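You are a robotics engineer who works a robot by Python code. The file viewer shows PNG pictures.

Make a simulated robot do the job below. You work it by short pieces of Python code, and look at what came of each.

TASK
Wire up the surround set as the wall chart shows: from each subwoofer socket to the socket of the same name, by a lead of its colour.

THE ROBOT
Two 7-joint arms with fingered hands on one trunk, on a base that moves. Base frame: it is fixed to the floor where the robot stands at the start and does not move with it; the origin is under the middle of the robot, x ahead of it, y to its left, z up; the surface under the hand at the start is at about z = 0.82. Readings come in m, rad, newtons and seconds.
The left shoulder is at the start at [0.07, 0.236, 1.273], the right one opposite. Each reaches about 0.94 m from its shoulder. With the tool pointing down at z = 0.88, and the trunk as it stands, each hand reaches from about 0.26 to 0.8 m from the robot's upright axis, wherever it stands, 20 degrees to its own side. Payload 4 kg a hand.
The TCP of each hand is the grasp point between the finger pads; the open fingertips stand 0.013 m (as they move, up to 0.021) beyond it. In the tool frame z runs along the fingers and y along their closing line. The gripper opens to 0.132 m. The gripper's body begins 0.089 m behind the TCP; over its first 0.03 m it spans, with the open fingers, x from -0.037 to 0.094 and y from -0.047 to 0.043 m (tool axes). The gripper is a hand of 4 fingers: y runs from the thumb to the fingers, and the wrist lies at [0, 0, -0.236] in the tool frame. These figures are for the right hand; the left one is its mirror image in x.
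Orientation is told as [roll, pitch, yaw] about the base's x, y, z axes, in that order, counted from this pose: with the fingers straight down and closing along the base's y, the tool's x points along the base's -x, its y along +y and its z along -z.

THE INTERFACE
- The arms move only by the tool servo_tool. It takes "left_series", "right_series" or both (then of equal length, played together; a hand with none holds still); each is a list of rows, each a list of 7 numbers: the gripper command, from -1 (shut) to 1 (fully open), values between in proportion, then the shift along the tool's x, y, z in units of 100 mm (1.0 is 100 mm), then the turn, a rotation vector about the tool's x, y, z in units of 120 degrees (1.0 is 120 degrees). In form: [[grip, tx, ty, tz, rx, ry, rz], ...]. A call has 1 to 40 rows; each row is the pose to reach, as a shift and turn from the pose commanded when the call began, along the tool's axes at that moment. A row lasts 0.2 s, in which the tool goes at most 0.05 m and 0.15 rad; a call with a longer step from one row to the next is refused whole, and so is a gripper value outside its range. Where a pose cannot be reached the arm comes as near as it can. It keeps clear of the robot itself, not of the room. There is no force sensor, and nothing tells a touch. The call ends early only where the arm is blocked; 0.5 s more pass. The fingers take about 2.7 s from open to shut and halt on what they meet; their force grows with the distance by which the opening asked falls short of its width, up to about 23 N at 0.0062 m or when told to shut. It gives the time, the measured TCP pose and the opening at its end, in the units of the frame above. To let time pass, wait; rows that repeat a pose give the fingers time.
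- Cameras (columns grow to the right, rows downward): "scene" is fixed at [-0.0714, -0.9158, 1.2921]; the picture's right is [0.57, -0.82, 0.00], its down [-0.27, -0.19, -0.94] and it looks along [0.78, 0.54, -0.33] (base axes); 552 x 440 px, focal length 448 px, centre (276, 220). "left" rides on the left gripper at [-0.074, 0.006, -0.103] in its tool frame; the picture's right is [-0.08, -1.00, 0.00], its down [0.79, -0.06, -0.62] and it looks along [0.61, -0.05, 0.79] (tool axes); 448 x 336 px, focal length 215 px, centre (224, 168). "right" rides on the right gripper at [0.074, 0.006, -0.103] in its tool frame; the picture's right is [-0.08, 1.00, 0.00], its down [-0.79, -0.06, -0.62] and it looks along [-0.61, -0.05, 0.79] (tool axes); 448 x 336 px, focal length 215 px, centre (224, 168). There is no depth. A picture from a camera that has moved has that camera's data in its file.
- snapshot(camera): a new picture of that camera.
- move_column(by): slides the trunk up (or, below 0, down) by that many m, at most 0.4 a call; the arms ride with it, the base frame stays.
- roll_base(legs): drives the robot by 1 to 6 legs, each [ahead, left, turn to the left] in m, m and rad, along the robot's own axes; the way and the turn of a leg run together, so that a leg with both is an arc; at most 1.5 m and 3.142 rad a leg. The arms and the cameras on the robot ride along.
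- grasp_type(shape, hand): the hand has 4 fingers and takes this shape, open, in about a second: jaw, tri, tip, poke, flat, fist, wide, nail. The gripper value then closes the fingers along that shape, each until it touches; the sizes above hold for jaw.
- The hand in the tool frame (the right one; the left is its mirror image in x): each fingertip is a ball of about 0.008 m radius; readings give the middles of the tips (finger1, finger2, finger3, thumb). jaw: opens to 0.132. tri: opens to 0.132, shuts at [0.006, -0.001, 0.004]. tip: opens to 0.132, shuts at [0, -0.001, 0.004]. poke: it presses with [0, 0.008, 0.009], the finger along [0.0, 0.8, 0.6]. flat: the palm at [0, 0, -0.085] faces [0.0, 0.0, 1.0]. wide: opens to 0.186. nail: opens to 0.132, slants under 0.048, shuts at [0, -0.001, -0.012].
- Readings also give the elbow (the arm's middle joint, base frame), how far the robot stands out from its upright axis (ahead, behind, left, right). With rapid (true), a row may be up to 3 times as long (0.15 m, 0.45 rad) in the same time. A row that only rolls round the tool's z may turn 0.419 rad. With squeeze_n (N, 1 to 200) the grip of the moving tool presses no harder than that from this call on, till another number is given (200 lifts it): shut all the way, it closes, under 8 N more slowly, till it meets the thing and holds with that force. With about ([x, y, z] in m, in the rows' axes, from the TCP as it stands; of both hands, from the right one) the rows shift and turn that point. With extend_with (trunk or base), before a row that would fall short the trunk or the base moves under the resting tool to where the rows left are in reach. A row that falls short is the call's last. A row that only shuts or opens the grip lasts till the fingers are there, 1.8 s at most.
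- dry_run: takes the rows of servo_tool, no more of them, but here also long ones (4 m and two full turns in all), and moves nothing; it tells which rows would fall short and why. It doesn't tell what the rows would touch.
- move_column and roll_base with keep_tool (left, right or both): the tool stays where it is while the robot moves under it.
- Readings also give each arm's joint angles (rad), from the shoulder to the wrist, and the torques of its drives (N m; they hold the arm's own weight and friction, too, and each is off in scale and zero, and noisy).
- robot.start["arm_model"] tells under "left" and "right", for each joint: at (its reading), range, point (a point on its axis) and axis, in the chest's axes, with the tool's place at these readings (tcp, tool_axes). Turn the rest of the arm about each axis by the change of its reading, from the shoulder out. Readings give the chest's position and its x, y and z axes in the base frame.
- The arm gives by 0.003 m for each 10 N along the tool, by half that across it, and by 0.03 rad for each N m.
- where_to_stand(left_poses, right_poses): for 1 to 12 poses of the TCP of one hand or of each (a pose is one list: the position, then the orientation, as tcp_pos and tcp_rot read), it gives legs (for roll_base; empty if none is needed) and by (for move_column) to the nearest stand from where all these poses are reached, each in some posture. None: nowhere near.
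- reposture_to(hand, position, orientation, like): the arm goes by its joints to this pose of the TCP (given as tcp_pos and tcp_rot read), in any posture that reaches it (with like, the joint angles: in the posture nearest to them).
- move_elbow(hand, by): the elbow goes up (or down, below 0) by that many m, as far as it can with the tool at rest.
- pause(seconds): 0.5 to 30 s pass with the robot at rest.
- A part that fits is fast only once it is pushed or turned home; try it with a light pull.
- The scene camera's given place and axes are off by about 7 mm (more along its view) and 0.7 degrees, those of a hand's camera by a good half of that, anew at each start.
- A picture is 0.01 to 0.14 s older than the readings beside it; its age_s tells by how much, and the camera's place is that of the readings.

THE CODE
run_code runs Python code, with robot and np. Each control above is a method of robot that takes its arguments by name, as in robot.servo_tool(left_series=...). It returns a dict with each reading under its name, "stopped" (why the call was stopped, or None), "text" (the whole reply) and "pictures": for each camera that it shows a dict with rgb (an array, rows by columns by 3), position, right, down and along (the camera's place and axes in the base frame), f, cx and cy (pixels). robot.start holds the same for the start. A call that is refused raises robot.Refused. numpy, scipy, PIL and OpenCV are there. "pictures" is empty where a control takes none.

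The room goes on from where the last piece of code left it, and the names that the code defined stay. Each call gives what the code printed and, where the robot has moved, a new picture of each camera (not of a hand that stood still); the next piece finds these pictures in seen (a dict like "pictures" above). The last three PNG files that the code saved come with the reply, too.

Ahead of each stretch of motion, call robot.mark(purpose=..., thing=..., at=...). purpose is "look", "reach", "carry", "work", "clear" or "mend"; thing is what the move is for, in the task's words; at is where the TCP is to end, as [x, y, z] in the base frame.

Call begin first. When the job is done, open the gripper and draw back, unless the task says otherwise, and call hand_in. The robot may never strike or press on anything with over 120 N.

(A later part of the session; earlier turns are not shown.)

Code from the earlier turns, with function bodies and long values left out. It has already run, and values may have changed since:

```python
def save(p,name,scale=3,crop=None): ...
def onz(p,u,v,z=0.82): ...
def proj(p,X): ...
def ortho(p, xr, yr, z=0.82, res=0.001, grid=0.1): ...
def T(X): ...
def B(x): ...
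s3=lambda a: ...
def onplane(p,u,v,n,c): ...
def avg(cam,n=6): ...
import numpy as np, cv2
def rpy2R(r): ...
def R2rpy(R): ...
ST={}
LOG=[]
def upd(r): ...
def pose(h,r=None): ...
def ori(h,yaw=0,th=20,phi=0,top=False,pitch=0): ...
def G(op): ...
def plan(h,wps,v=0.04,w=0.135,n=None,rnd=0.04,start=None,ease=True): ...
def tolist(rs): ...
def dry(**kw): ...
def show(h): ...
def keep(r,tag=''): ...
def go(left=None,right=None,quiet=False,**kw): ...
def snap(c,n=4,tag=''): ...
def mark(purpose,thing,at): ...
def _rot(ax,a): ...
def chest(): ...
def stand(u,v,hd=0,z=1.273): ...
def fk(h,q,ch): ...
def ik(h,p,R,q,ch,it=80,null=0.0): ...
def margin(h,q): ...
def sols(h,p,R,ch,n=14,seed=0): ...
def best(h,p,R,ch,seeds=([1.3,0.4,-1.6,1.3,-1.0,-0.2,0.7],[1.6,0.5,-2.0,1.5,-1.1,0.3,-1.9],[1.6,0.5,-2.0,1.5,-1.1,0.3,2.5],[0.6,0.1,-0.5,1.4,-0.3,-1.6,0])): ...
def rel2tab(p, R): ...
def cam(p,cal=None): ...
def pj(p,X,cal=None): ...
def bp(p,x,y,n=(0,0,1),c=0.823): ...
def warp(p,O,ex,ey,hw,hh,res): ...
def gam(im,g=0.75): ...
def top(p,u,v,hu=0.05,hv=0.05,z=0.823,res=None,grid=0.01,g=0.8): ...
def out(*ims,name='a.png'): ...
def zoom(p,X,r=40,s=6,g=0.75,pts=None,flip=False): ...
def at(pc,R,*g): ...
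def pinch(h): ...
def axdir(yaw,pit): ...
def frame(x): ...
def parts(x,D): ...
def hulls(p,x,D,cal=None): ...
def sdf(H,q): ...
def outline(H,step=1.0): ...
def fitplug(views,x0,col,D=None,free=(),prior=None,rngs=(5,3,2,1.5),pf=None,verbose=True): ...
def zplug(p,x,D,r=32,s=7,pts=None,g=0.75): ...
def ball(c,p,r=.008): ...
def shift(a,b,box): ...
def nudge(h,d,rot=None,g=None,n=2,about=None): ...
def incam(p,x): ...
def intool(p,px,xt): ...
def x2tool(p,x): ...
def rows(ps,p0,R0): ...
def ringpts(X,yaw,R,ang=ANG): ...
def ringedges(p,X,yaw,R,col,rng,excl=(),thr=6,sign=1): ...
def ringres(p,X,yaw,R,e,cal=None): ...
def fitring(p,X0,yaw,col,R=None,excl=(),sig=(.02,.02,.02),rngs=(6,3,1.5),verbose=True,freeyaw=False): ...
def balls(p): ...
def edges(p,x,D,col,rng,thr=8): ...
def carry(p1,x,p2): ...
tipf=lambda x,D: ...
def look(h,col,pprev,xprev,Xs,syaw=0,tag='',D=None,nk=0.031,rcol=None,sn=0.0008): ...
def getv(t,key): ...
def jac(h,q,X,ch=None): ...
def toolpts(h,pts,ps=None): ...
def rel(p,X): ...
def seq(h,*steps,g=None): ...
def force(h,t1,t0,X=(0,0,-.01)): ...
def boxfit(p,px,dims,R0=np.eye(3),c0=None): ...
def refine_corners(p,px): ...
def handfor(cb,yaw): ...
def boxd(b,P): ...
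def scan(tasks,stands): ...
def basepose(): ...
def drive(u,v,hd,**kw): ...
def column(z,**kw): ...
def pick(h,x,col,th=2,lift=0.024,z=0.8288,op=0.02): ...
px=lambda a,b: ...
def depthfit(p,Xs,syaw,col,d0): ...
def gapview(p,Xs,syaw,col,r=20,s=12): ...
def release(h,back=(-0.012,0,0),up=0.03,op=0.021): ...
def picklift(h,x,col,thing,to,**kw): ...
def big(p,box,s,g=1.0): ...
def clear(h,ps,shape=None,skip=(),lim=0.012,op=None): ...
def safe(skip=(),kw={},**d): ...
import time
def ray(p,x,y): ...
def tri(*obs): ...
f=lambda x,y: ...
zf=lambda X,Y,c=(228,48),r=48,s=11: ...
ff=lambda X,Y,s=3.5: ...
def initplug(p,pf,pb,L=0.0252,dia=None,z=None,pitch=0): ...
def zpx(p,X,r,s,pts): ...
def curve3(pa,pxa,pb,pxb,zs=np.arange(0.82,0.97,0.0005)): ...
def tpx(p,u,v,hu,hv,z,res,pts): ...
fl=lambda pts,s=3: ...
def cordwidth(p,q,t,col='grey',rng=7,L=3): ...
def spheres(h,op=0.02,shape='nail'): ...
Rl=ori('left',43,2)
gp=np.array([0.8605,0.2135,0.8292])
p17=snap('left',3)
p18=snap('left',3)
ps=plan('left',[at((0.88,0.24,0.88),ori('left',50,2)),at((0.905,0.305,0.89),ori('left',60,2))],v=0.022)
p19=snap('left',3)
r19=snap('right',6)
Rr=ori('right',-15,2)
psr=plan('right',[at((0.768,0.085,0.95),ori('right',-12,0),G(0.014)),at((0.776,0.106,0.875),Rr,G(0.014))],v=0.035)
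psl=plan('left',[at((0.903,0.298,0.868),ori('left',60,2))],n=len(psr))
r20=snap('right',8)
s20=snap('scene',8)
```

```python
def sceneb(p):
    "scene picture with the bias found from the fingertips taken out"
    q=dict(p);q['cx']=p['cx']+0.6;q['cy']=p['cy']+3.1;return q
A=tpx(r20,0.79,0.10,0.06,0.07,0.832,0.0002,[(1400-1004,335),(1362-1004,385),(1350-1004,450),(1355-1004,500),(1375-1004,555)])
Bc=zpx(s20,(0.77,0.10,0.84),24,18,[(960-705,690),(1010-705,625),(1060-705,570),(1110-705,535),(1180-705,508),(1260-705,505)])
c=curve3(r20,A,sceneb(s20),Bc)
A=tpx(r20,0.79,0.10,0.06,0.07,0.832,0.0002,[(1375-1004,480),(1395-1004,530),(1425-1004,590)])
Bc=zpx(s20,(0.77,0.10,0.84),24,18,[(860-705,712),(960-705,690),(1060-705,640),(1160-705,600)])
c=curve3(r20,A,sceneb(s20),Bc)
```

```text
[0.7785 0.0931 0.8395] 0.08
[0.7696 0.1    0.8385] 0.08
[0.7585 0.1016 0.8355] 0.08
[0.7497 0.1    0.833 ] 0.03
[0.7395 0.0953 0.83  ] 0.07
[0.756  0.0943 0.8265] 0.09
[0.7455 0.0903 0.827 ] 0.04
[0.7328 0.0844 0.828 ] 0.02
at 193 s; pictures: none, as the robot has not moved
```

```python
Rr=ori('right',-12,2);gp=np.array([0.752,0.0995,0.8388])
ps=plan('right',[at(gp+[0,0,.014],Rr,G(0.012)),at(gp,Rr,G(0.012))],v=0.014,rnd=.006);ps+=[(ps[-1][0],Rr,-1.0)]
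r=safe(right=ps,kw=dict(squeeze_n=12,quiet=True));time.sleep(.5);r21=snap('right',4);print(pinch('right'))
r=go(right=nudge('right',(0.0,-0.012,0.036),n=3),quiet=True);time.sleep(.4);r22=snap('right',6);s22=snap('scene',6)
out(zoom(r21,pj(r22,pinch('right')),80,5,flip=True),zoom(r22,pinch('right'),80,5,flip=True))
out(zoom(s22,(0.77,0.10,0.85),28,14),name='b.png')
```

```text
right 7 rows; near: bench-spare 8mm@5, player-spare 9mm@4, bench-tip 10mm@5
[0.751  0.1004 0.8384]
at 198 s; pictures: scene, right, a.png, b.png
```

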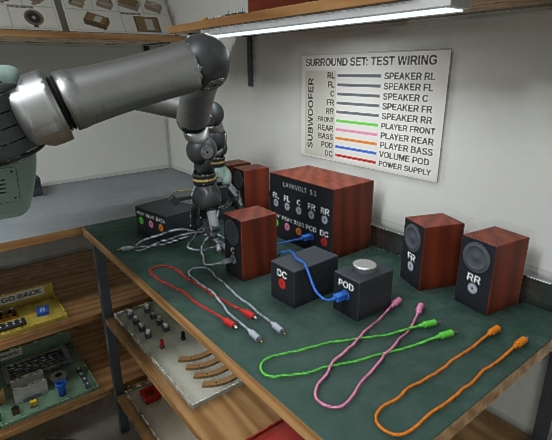

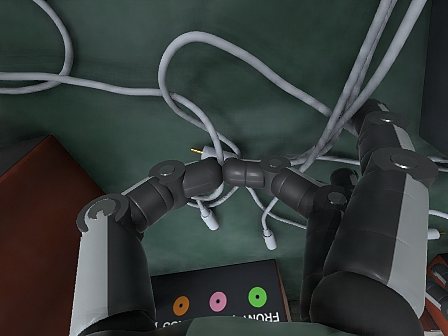

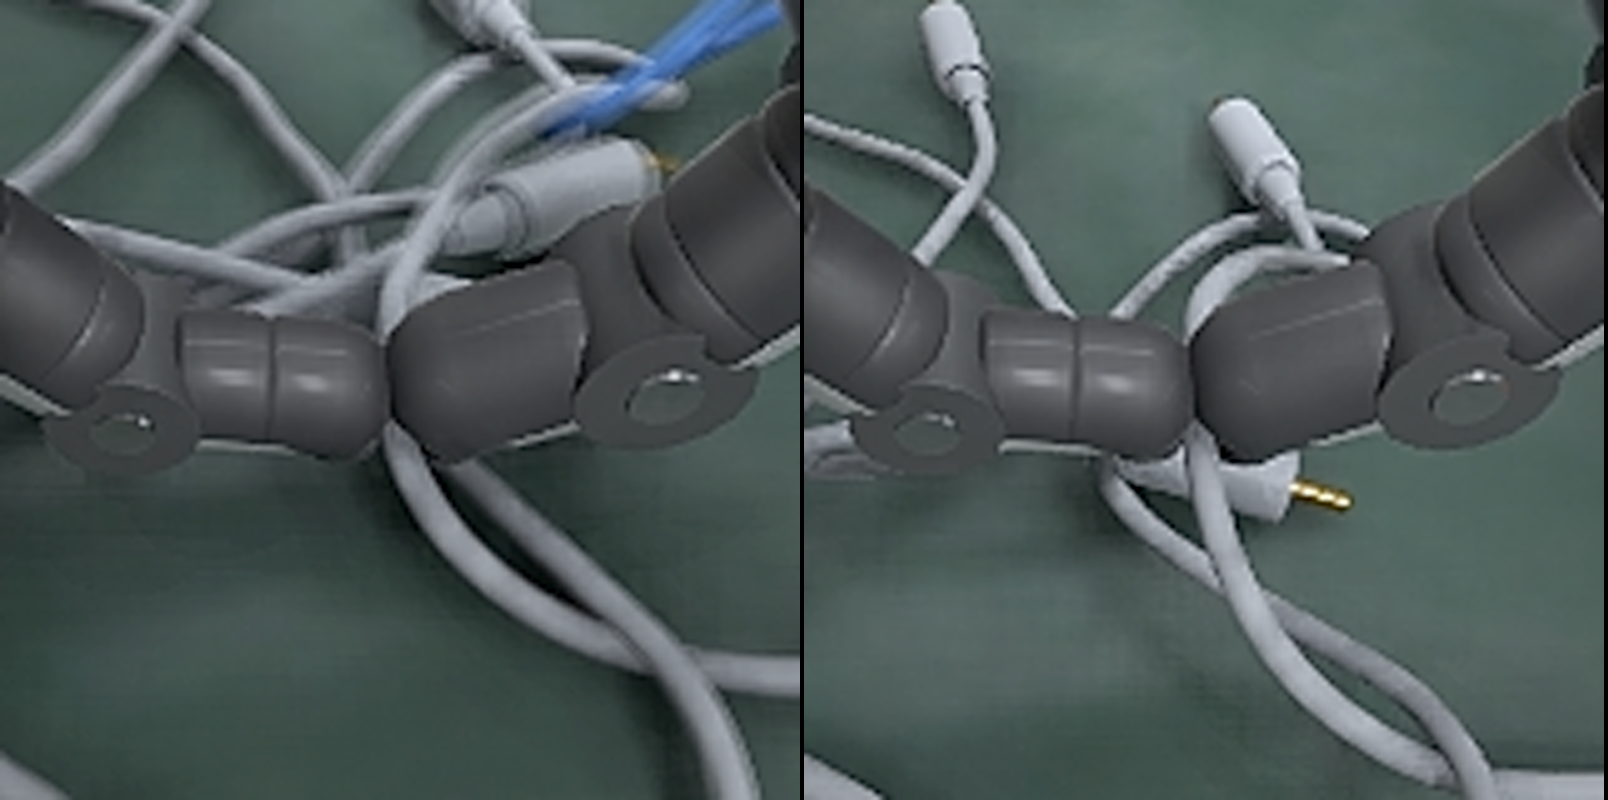

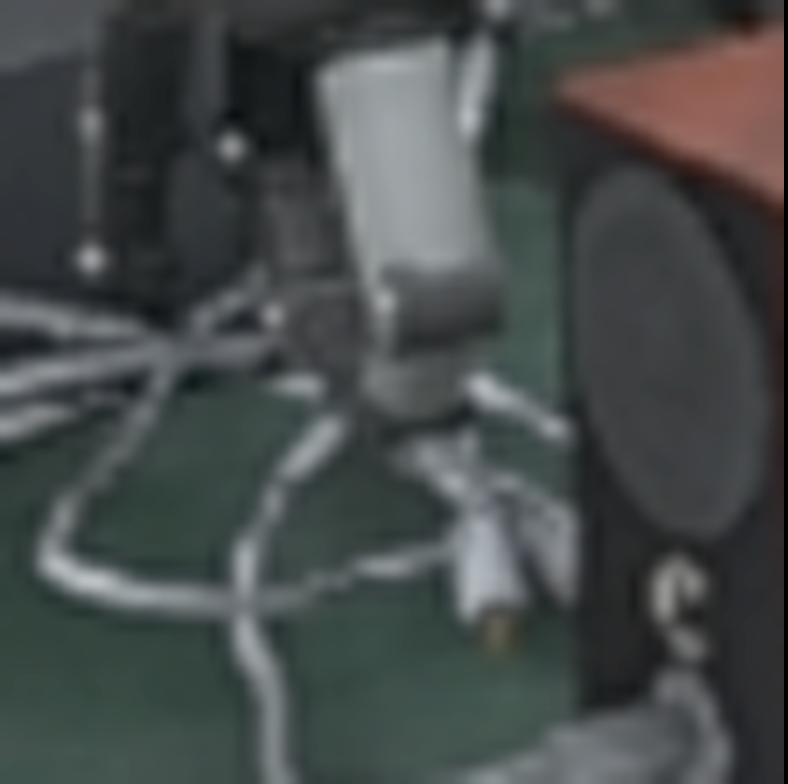

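```python
mark('carry','grey lead g4, drawn out of the heap',(0.915,0.385,0.86))
T0=LOG[-1]
ps=plan('left',[at((0.915,0.385,0.875),ori('left',72,2))],v=0.02)
r=safe(left=ps,kw=dict(quiet=True));time.sleep(.5);p23=snap('left',3);r23=snap('right',6);s23=snap('scene',6)
out(cv2.resize(gam(r23['rgb'],.8),None,fx=2.5,fy=2.5,interpolation=cv2.INTER_CUBIC)[::-1,::-1],zoom(s23,(0.75,0.12,0.85),45,8))
```

```text
left 6 rows; near: FL-spare -7mm@5
Traceback (most recent call last):
  File "code129", line 4, in <module>
    r=safe(left=ps,kw=dict(quiet=True));time.sleep(.5);p23=snap('left',3);r23=snap('right',6);s23=snap('scene',6)
RuntimeError: NOT MOVED
at 198 s; pictures: scene
```

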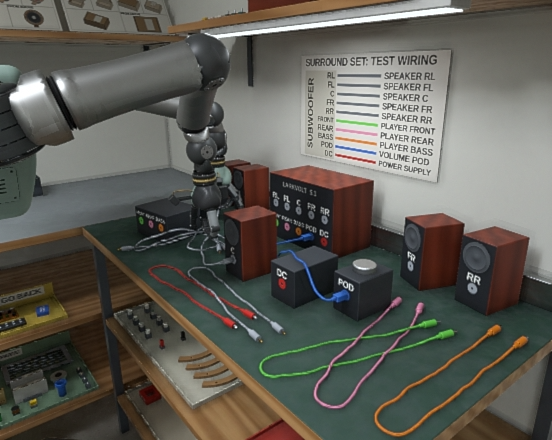

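```python
mark('carry','grey lead g4, drawn out of the heap',(0.893,0.39,0.86))
ps=plan('left',[at((0.893,0.39,0.875),ori('left',68,2))],v=0.02)
r=safe(left=ps,kw=dict(quiet=True));time.sleep(.5);p23=snap('left',3);r23=snap('right',6);s23=snap('scene',6)
out(cv2.resize(gam(r23['rgb'],.8),None,fx=2.5,fy=2.5,interpolation=cv2.INTER_CUBIC)[::-1,::-1],zoom(s23,(0.75,0.12,0.85),45,8))
```

```text
left 7 rows; near:
at 200 s; pictures: scene, left, a.png
```

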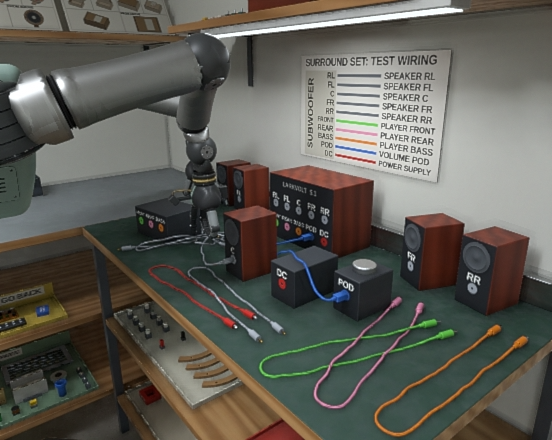

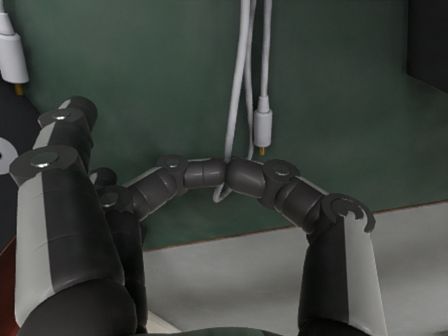

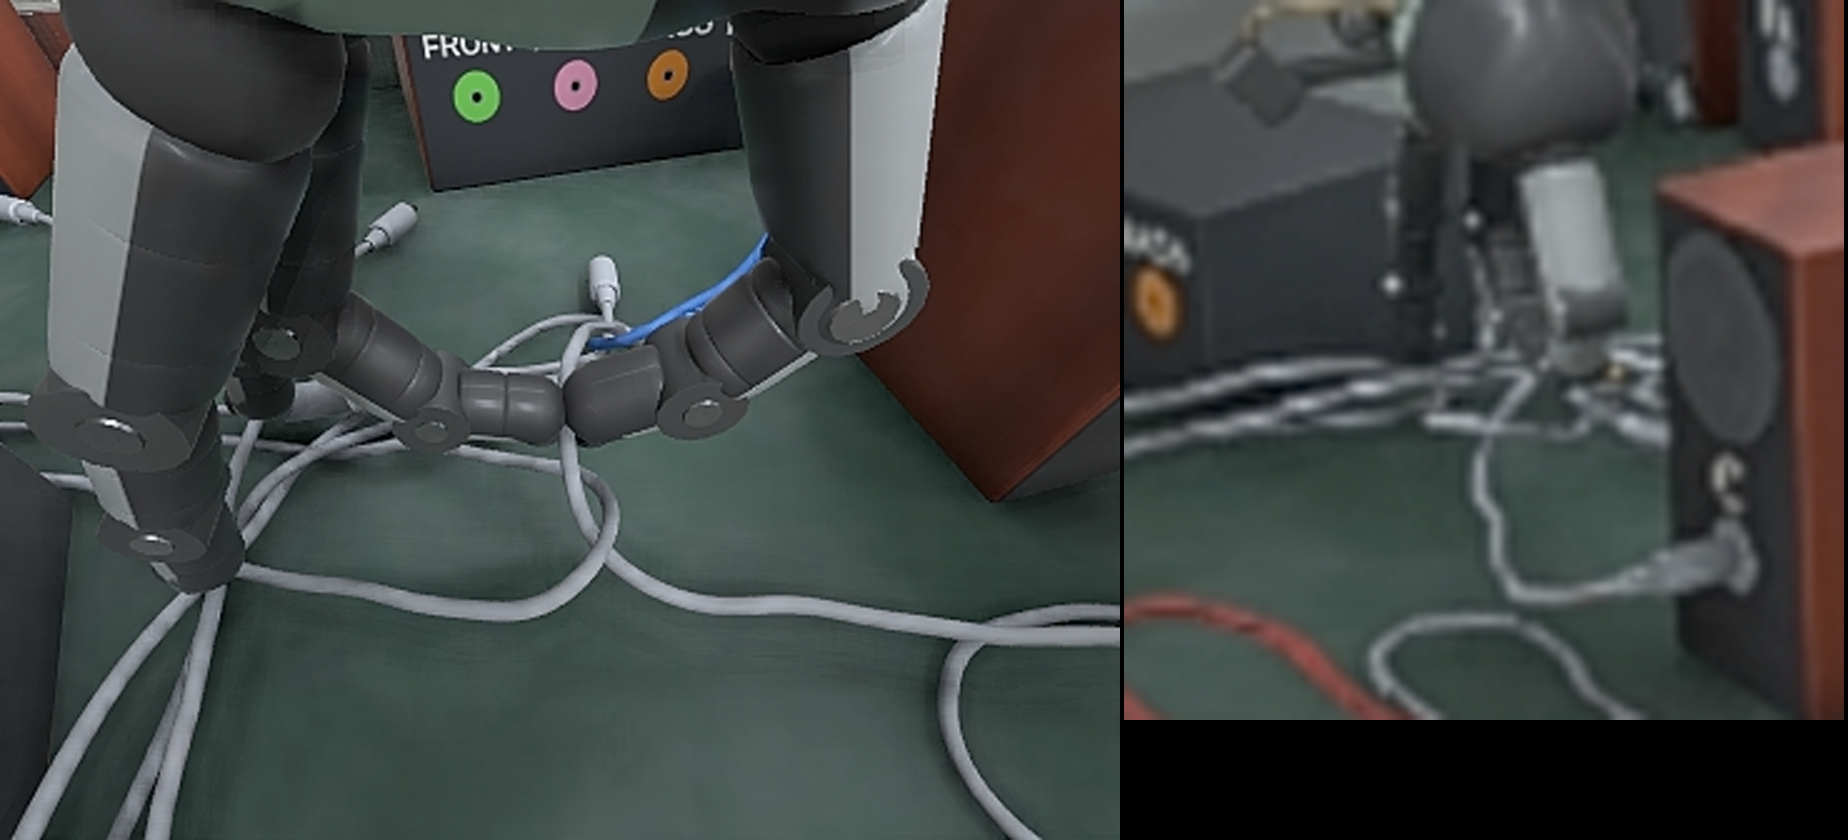

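```python
out(top(r23,0.81,0.13,0.14,0.17,z=0.826,res=0.0003,grid=0.05),top(p23,0.90,0.38,0.14,0.1,z=0.826,res=0.0003,grid=0.05))
out(zoom(s23,(0.72,0.18,0.85),60,8),name='b.png')
```

```text
at 200 s; pictures: a.png, b.png
```

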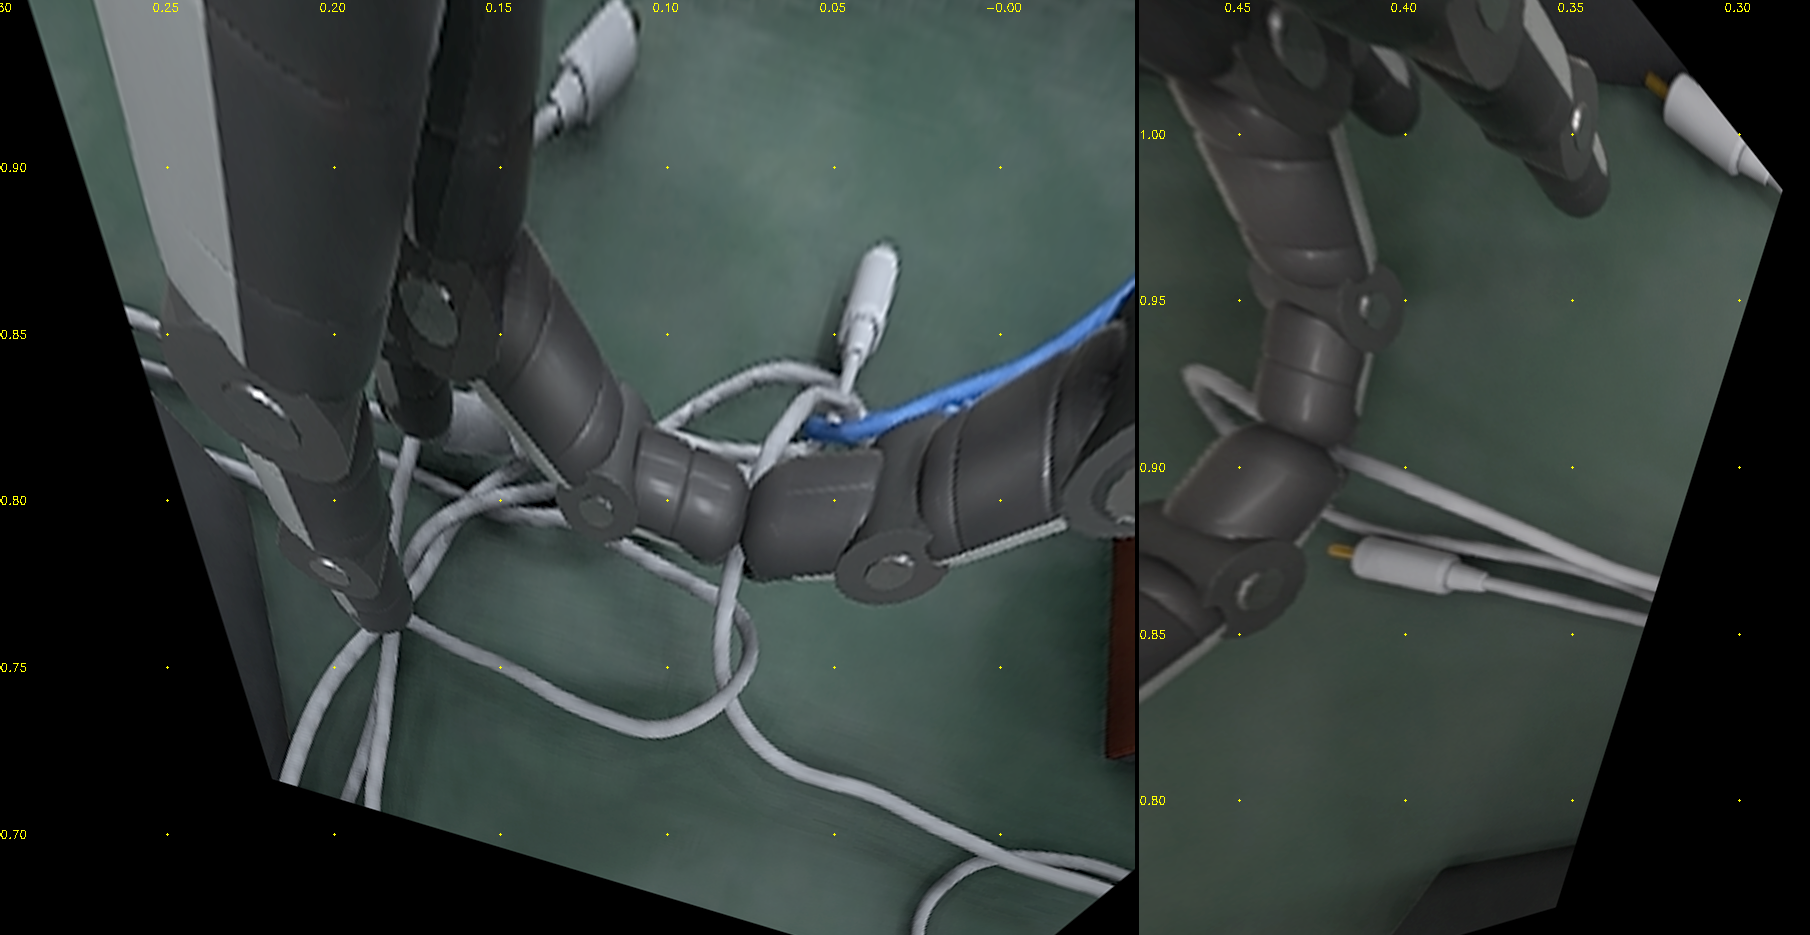

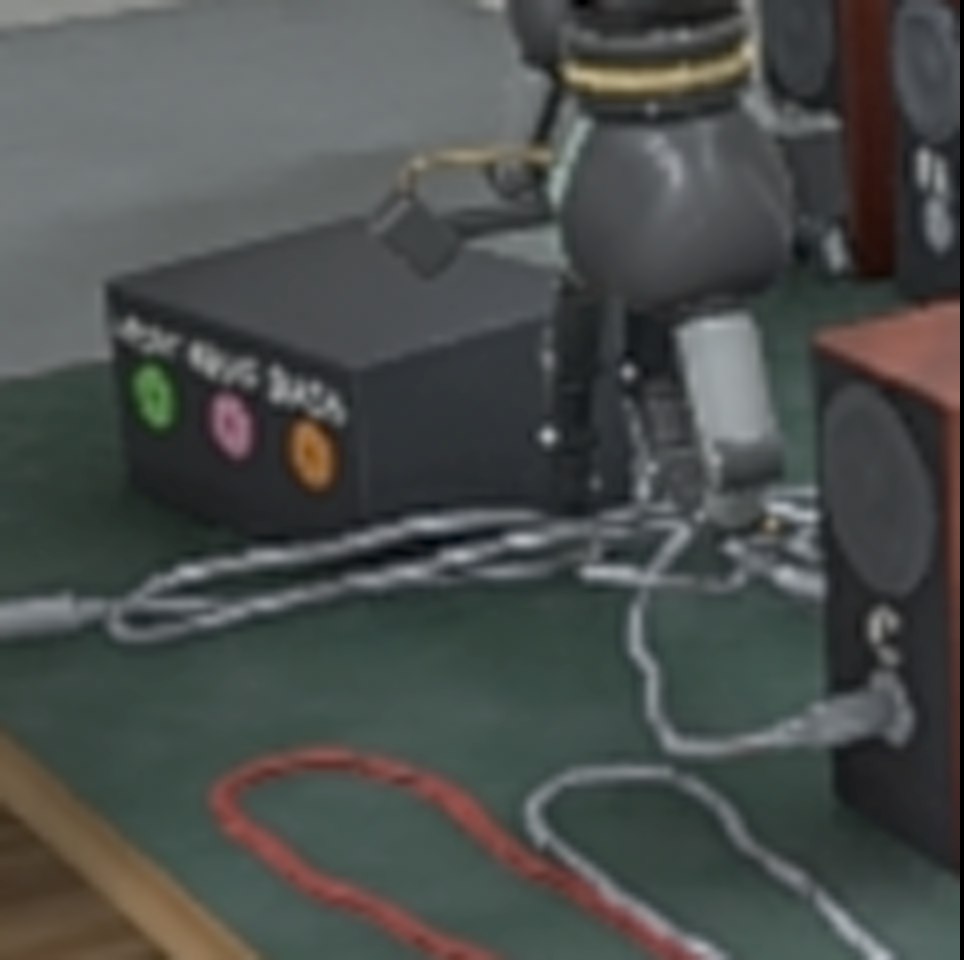

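```python
mark('carry','grey lead g4, drawn out of the heap',(0.88,0.45,0.95))
psr=plan('right',[at((0.765,0.072,0.935),ori('right',-12,2))],v=0.02)
psl=plan('left',[at((0.89,0.40,0.90),ori('left',68,2)),at((0.88,0.45,0.965),ori('left',70,2))],v=0.02)
r=safe(left=psl,right=psr,kw=dict(quiet=True));time.sleep(.5);p24=snap('left',3);r24=snap('right',6);s24=snap('scene',6)
out(cv2.resize(gam(r24['rgb'],.8),None,fx=2.5,fy=2.5,interpolation=cv2.INTER_CUBIC)[::-1,::-1],zoom(s24,(0.77,0.14,0.87),45,8))
```

```text
left 7 rows; near: 
right 5 rows; near:
at 203 s; pictures: scene, right, left, a.png
```

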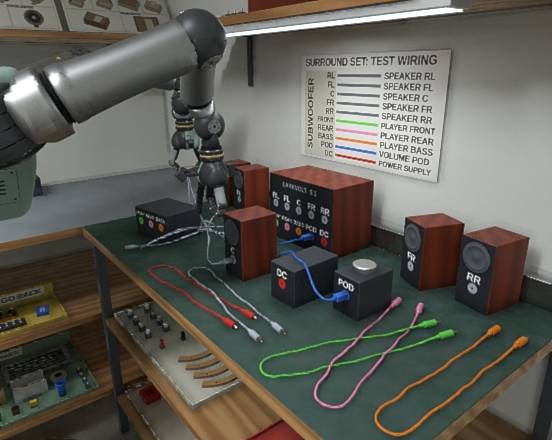

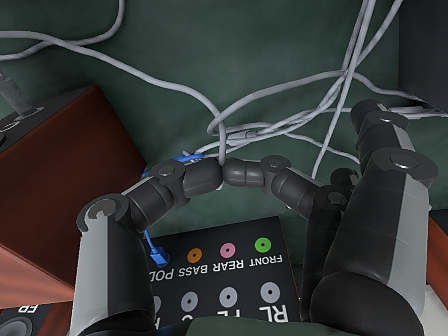

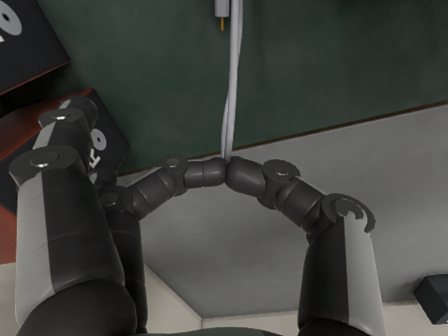

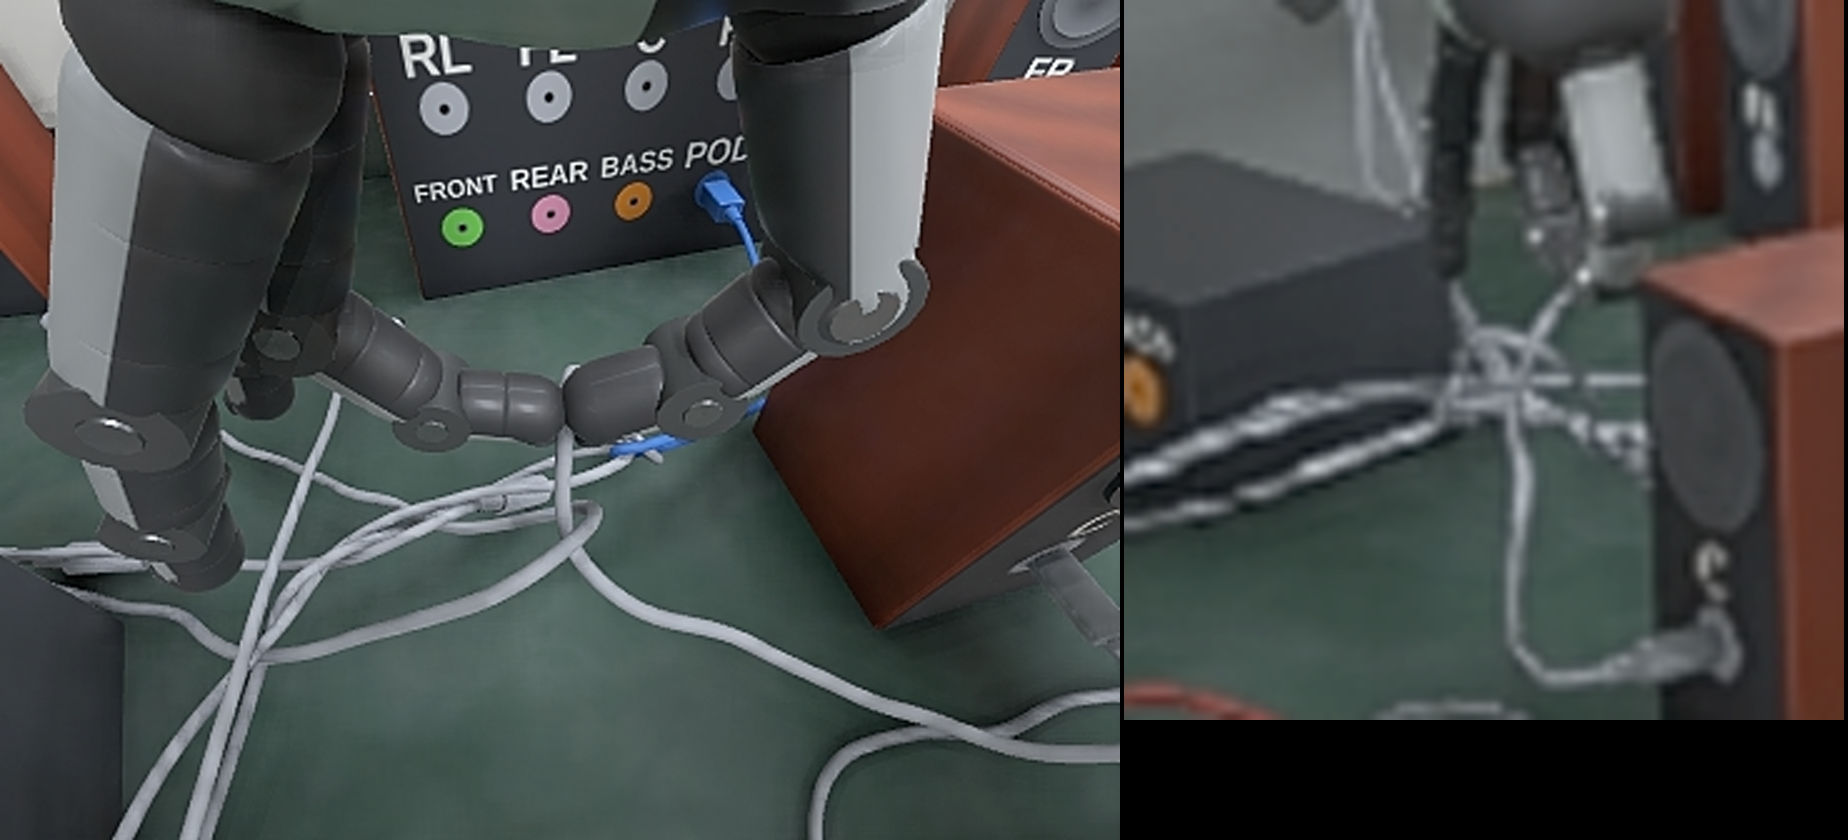

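```python
mark('carry','grey lead g4, drawn out of the heap',(0.875,0.555,0.94))
psl=plan('left',[at((0.875,0.555,0.955),ori('left',75,2))],v=0.02)
r=safe(left=psl,kw=dict(quiet=True));time.sleep(.5);p25=snap('left',3);r25=snap('right',6);s25=snap('scene',6)
out(cv2.resize(gam(r25['rgb'],.8),None,fx=2.5,fy=2.5,interpolation=cv2.INTER_CUBIC)[::-1,::-1],zoom(s25,(0.77,0.18,0.87),45,8))
```

```text
left 7 rows; near:
at 205 s; pictures: scene, left, a.png
```

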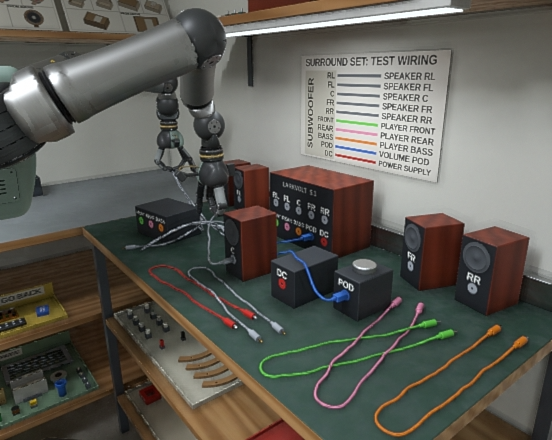

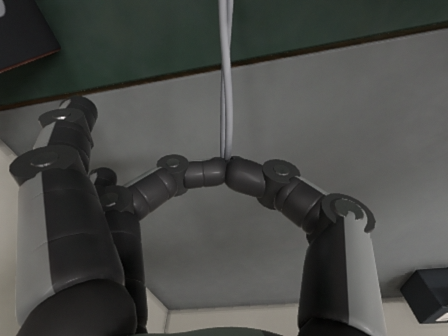

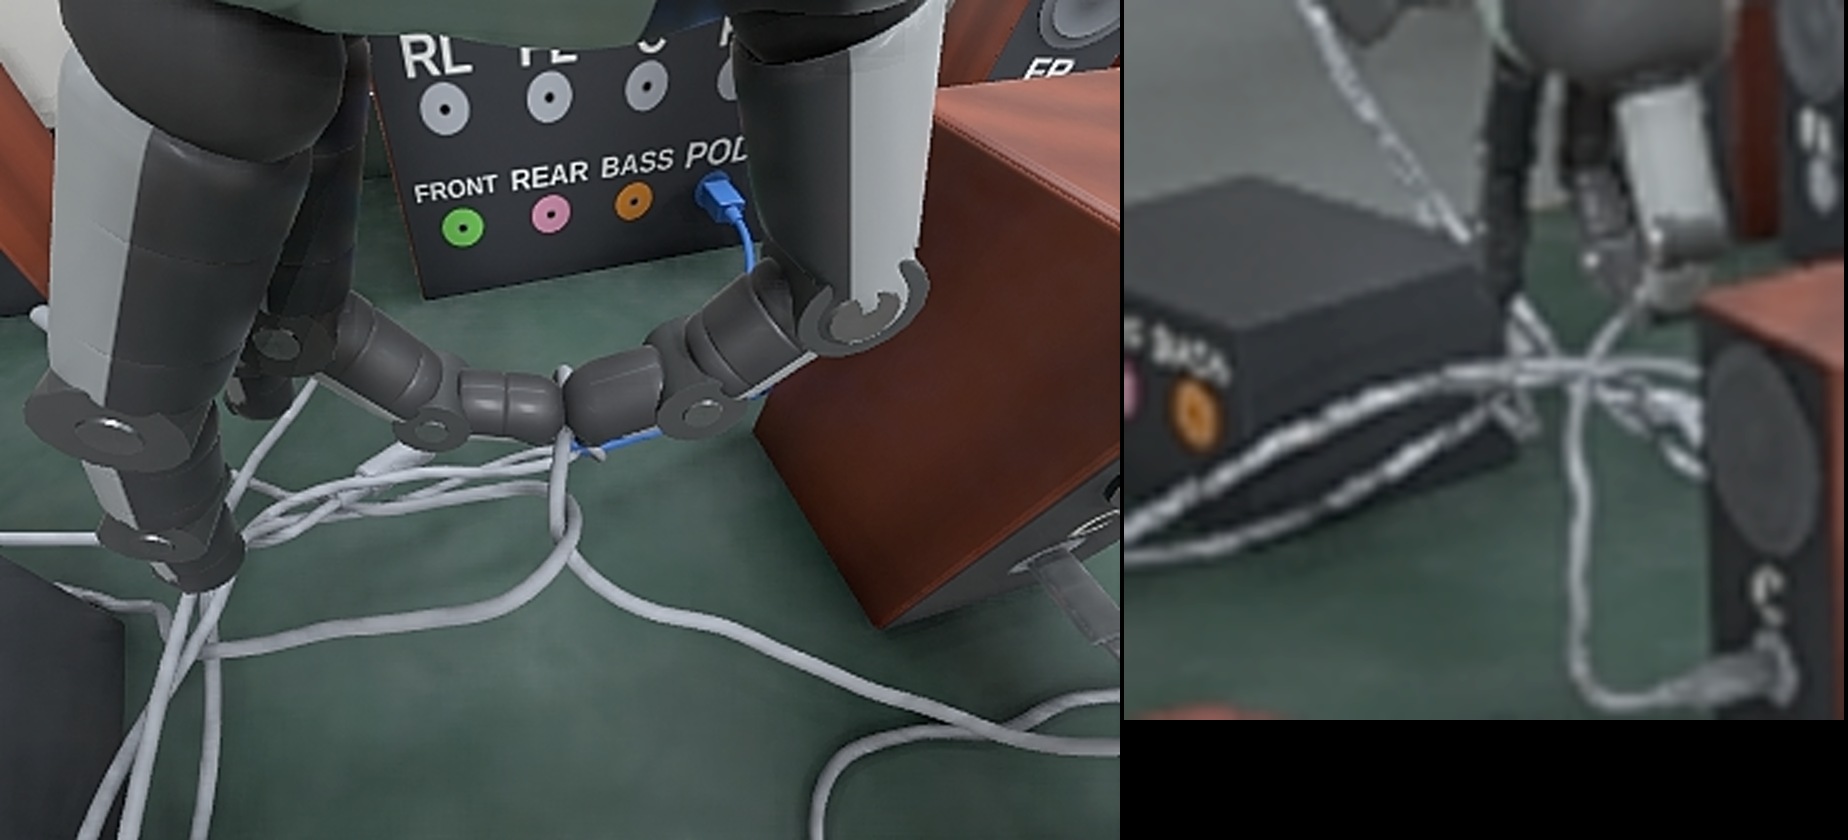

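```python
r25=snap('right',14)
out(zoom(r25,(300,140),62,12,flip=True,g=.9));force('left',LOG[-1],LOG[-2])
```

```text
force on hand [-0.8 -1.   1.3] resid [ 0.6 -1.3 -0.9  0.9 -0.  -0.4  0.9]
at 205 s; pictures: a.png
```

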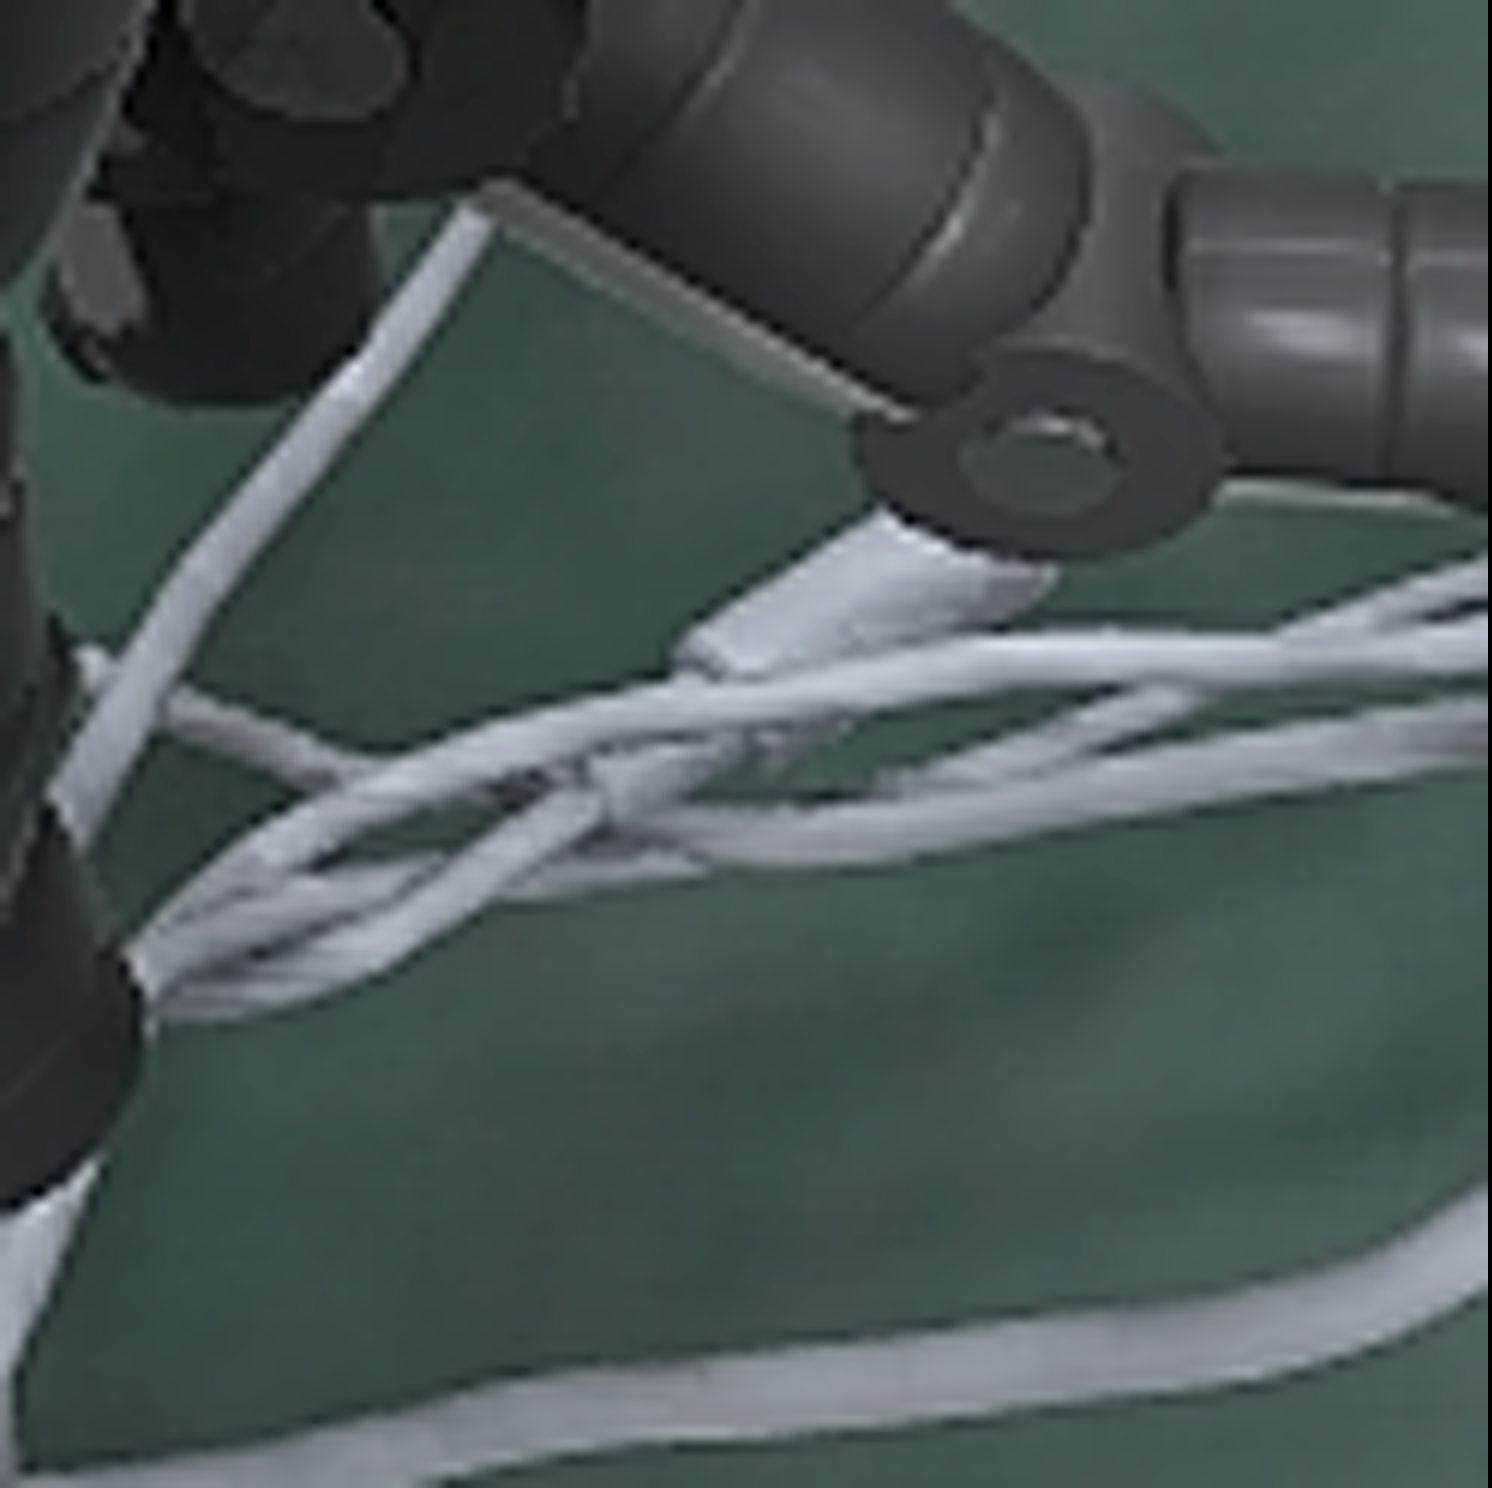

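```python
mark('carry','grey lead g4, drawn out of the heap',(0.90,0.635,0.86))
psl=plan('left',[at((0.895,0.565,0.875),ori('left',78,2)),at((0.90,0.635,0.868),ori('left',78,2))],v=0.022)
r=safe(left=psl,kw=dict(quiet=True));time.sleep(.5);p26=snap('left',3);r26=snap('right',10);s26=snap('scene',6)
force('left',LOG[-1],LOG[-2])
out(cv2.resize(gam(r26['rgb'],.8),None,fx=2.5,fy=2.5,interpolation=cv2.INTER_CUBIC)[::-1,::-1],zoom(s26,(0.77,0.18,0.87),45,8))
```

```text
left 9 rows; near: 
force on hand [ 1.1 -1.  -2.6] resid [ 0.1  1.6 -7.2 -1.7  2.2  4.4 -1.5]
at 208 s; pictures: scene, left, a.png
```

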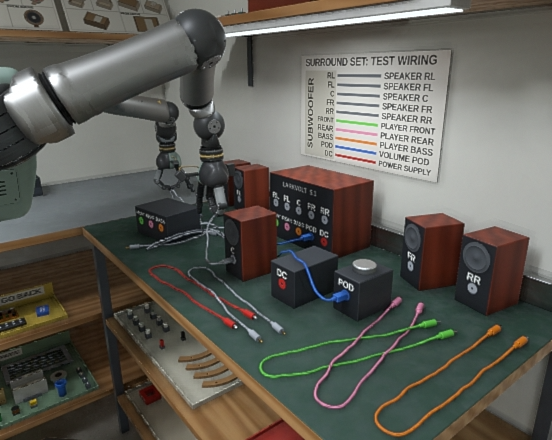

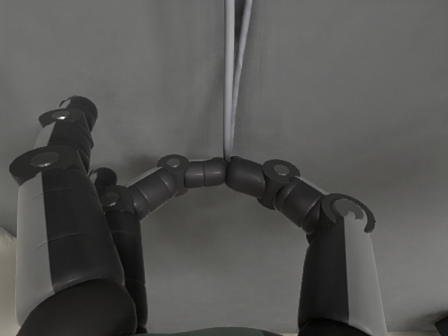

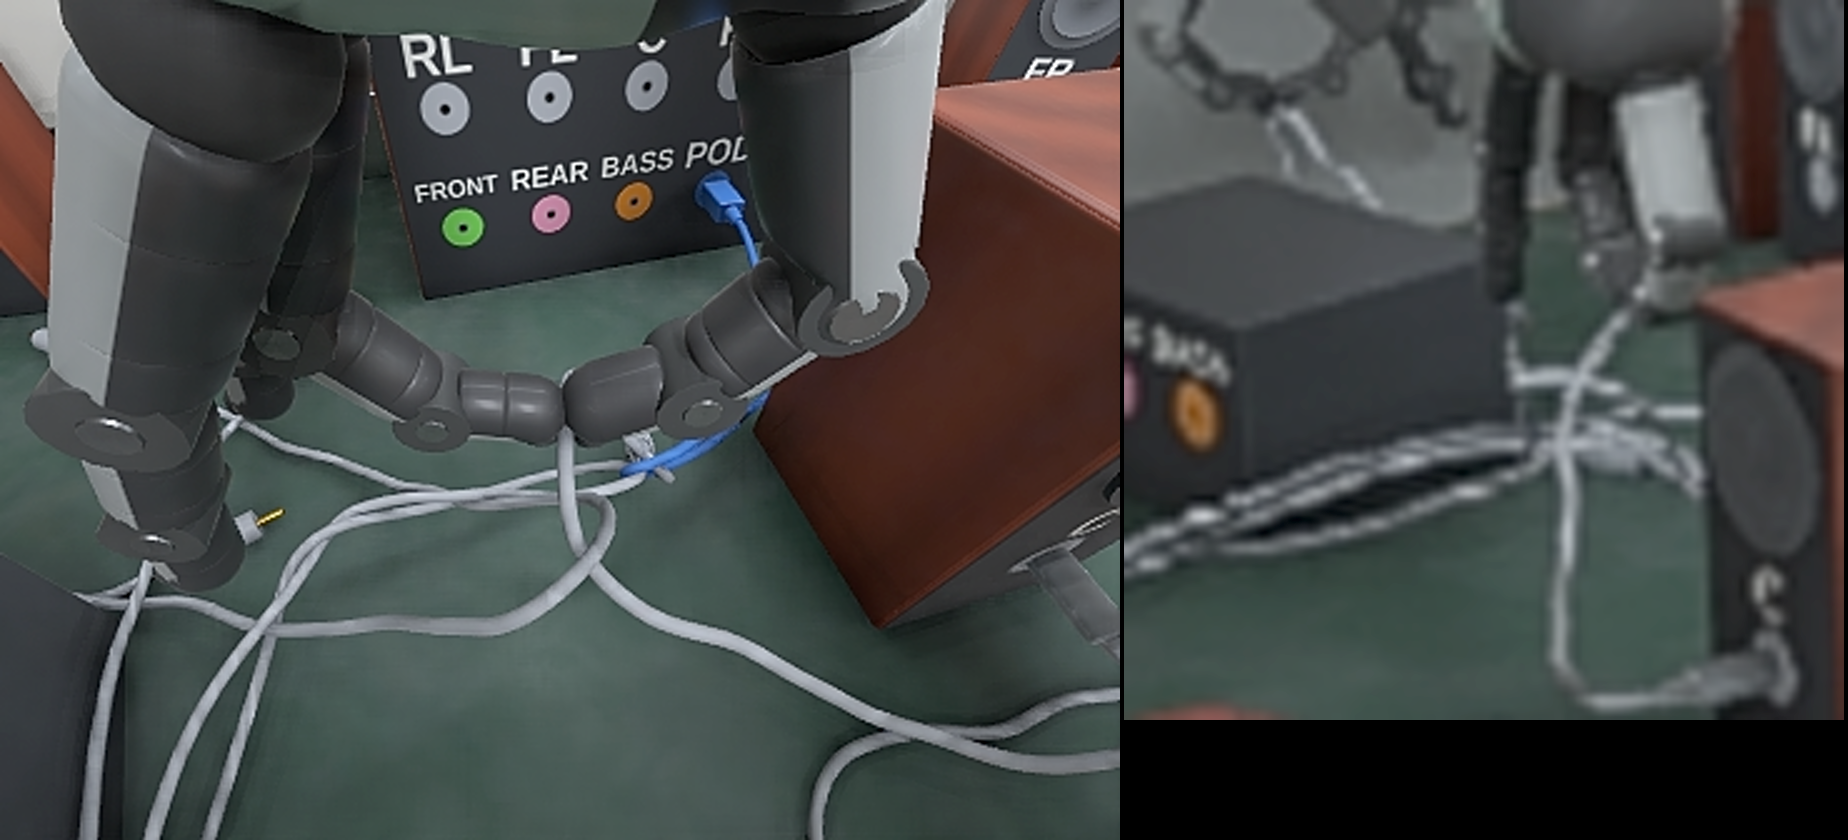

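```python
print(bp(p25,428,322,c=0.82),bp(p25,402,292,c=0.82),bp(p25,170,306,c=0.82),bp(p25,440,300,c=0.82))
out(top(p25,0.85,0.85,0.45,0.45,z=0.82,res=0.001,grid=0.1),top(p24,0.85,0.85,0.45,0.45,z=0.82,res=0.001,grid=0.1))
print(ST['left_joint angles'],T(ST['left_elbow']))
```

```text
[0.3459 1.459  0.82  ] [0.5186 1.167  0.82  ] [1.1535 1.159  0.82  ] [0.396  1.2464 0.82  ]
[1.658, 0.456, -2.459, 0.499, -1.14, 0.728, 1.552] [0.6116 0.5135 1.2109]
at 208 s; pictures: a.png
```

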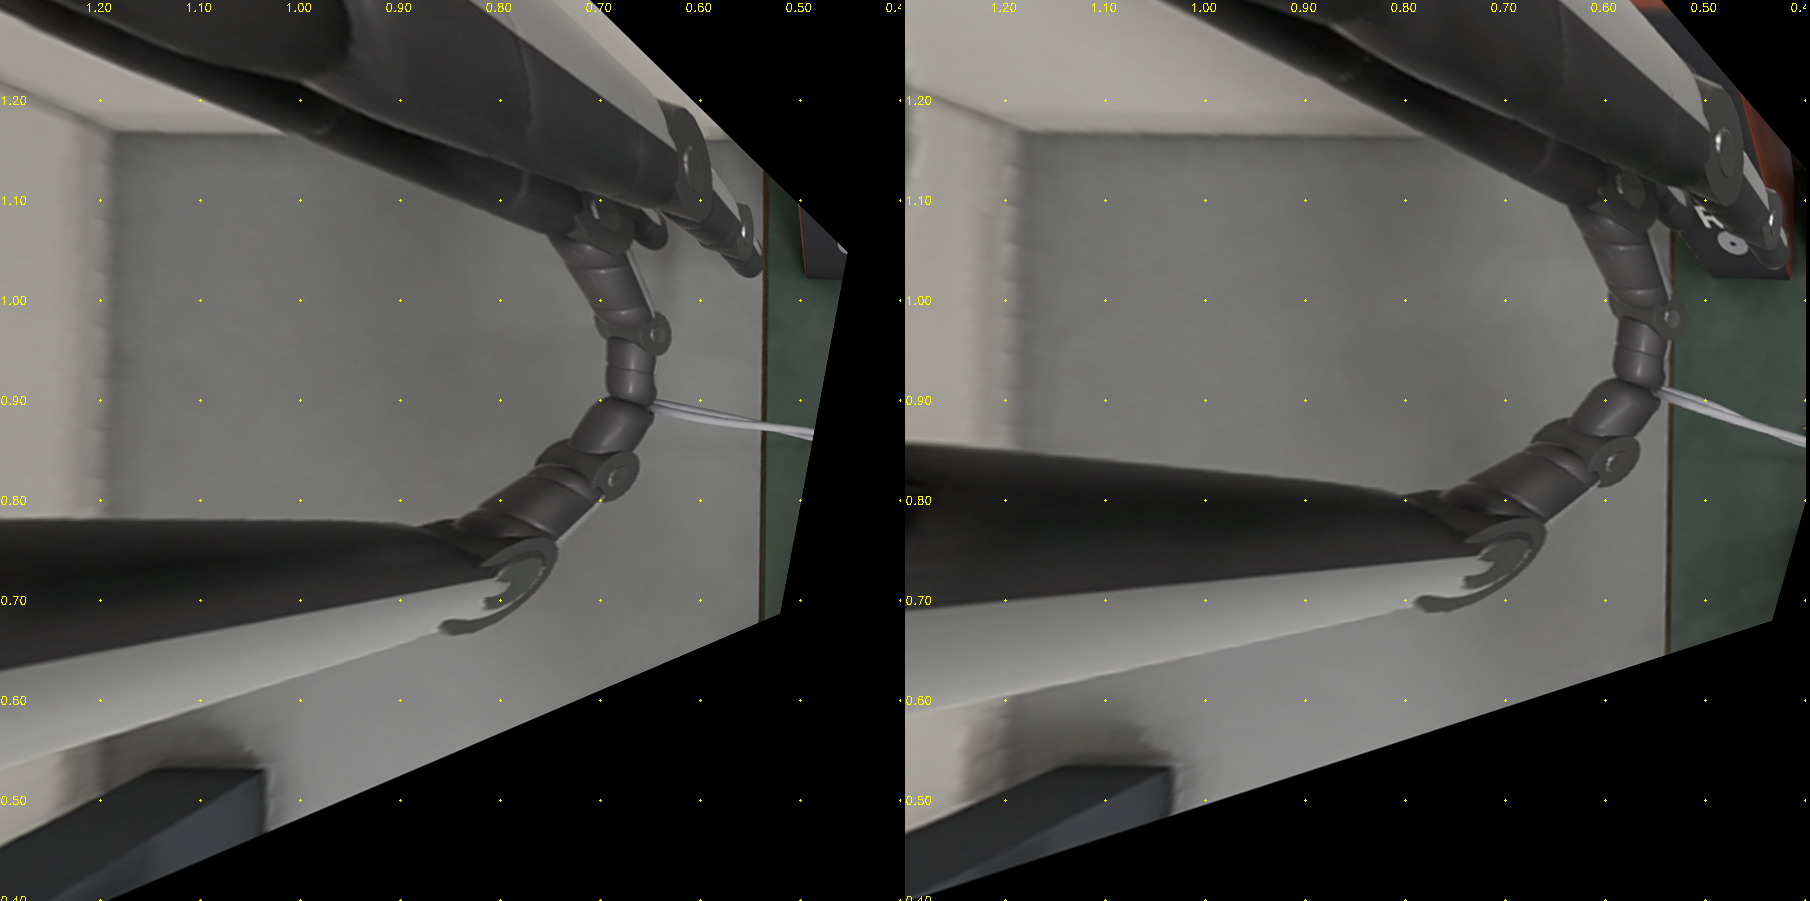

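```python
mark('carry','grey lead g4, drawn out of the heap',(0.89,0.74,0.96))
psl=plan('left',[at((0.89,0.735,0.97),ori('left',70,20))],v=0.022)
r=safe(left=psl,kw=dict(quiet=True));time.sleep(.5);r27=snap('right',8);s27=snap('scene',6);show('left')
out(cv2.resize(gam(r27['rgb'],.8),None,fx=2.5,fy=2.5,interpolation=cv2.INTER_CUBIC)[::-1,::-1],zoom(s27,(0.8,0.3,0.88),45,8))
```

```text
left 9 rows; near: 
left tcp [0.8935 0.7372 0.9596] z [ 0.118  0.322 -0.939] y [ 0.939 -0.343  0.001] open 0.0 q [ 1.87  0.66 -2.31  0.74 -1.26  0.23  1.31] elbow [0.58 0.58 1.28]
at 211 s; pictures: scene, left, a.png
```

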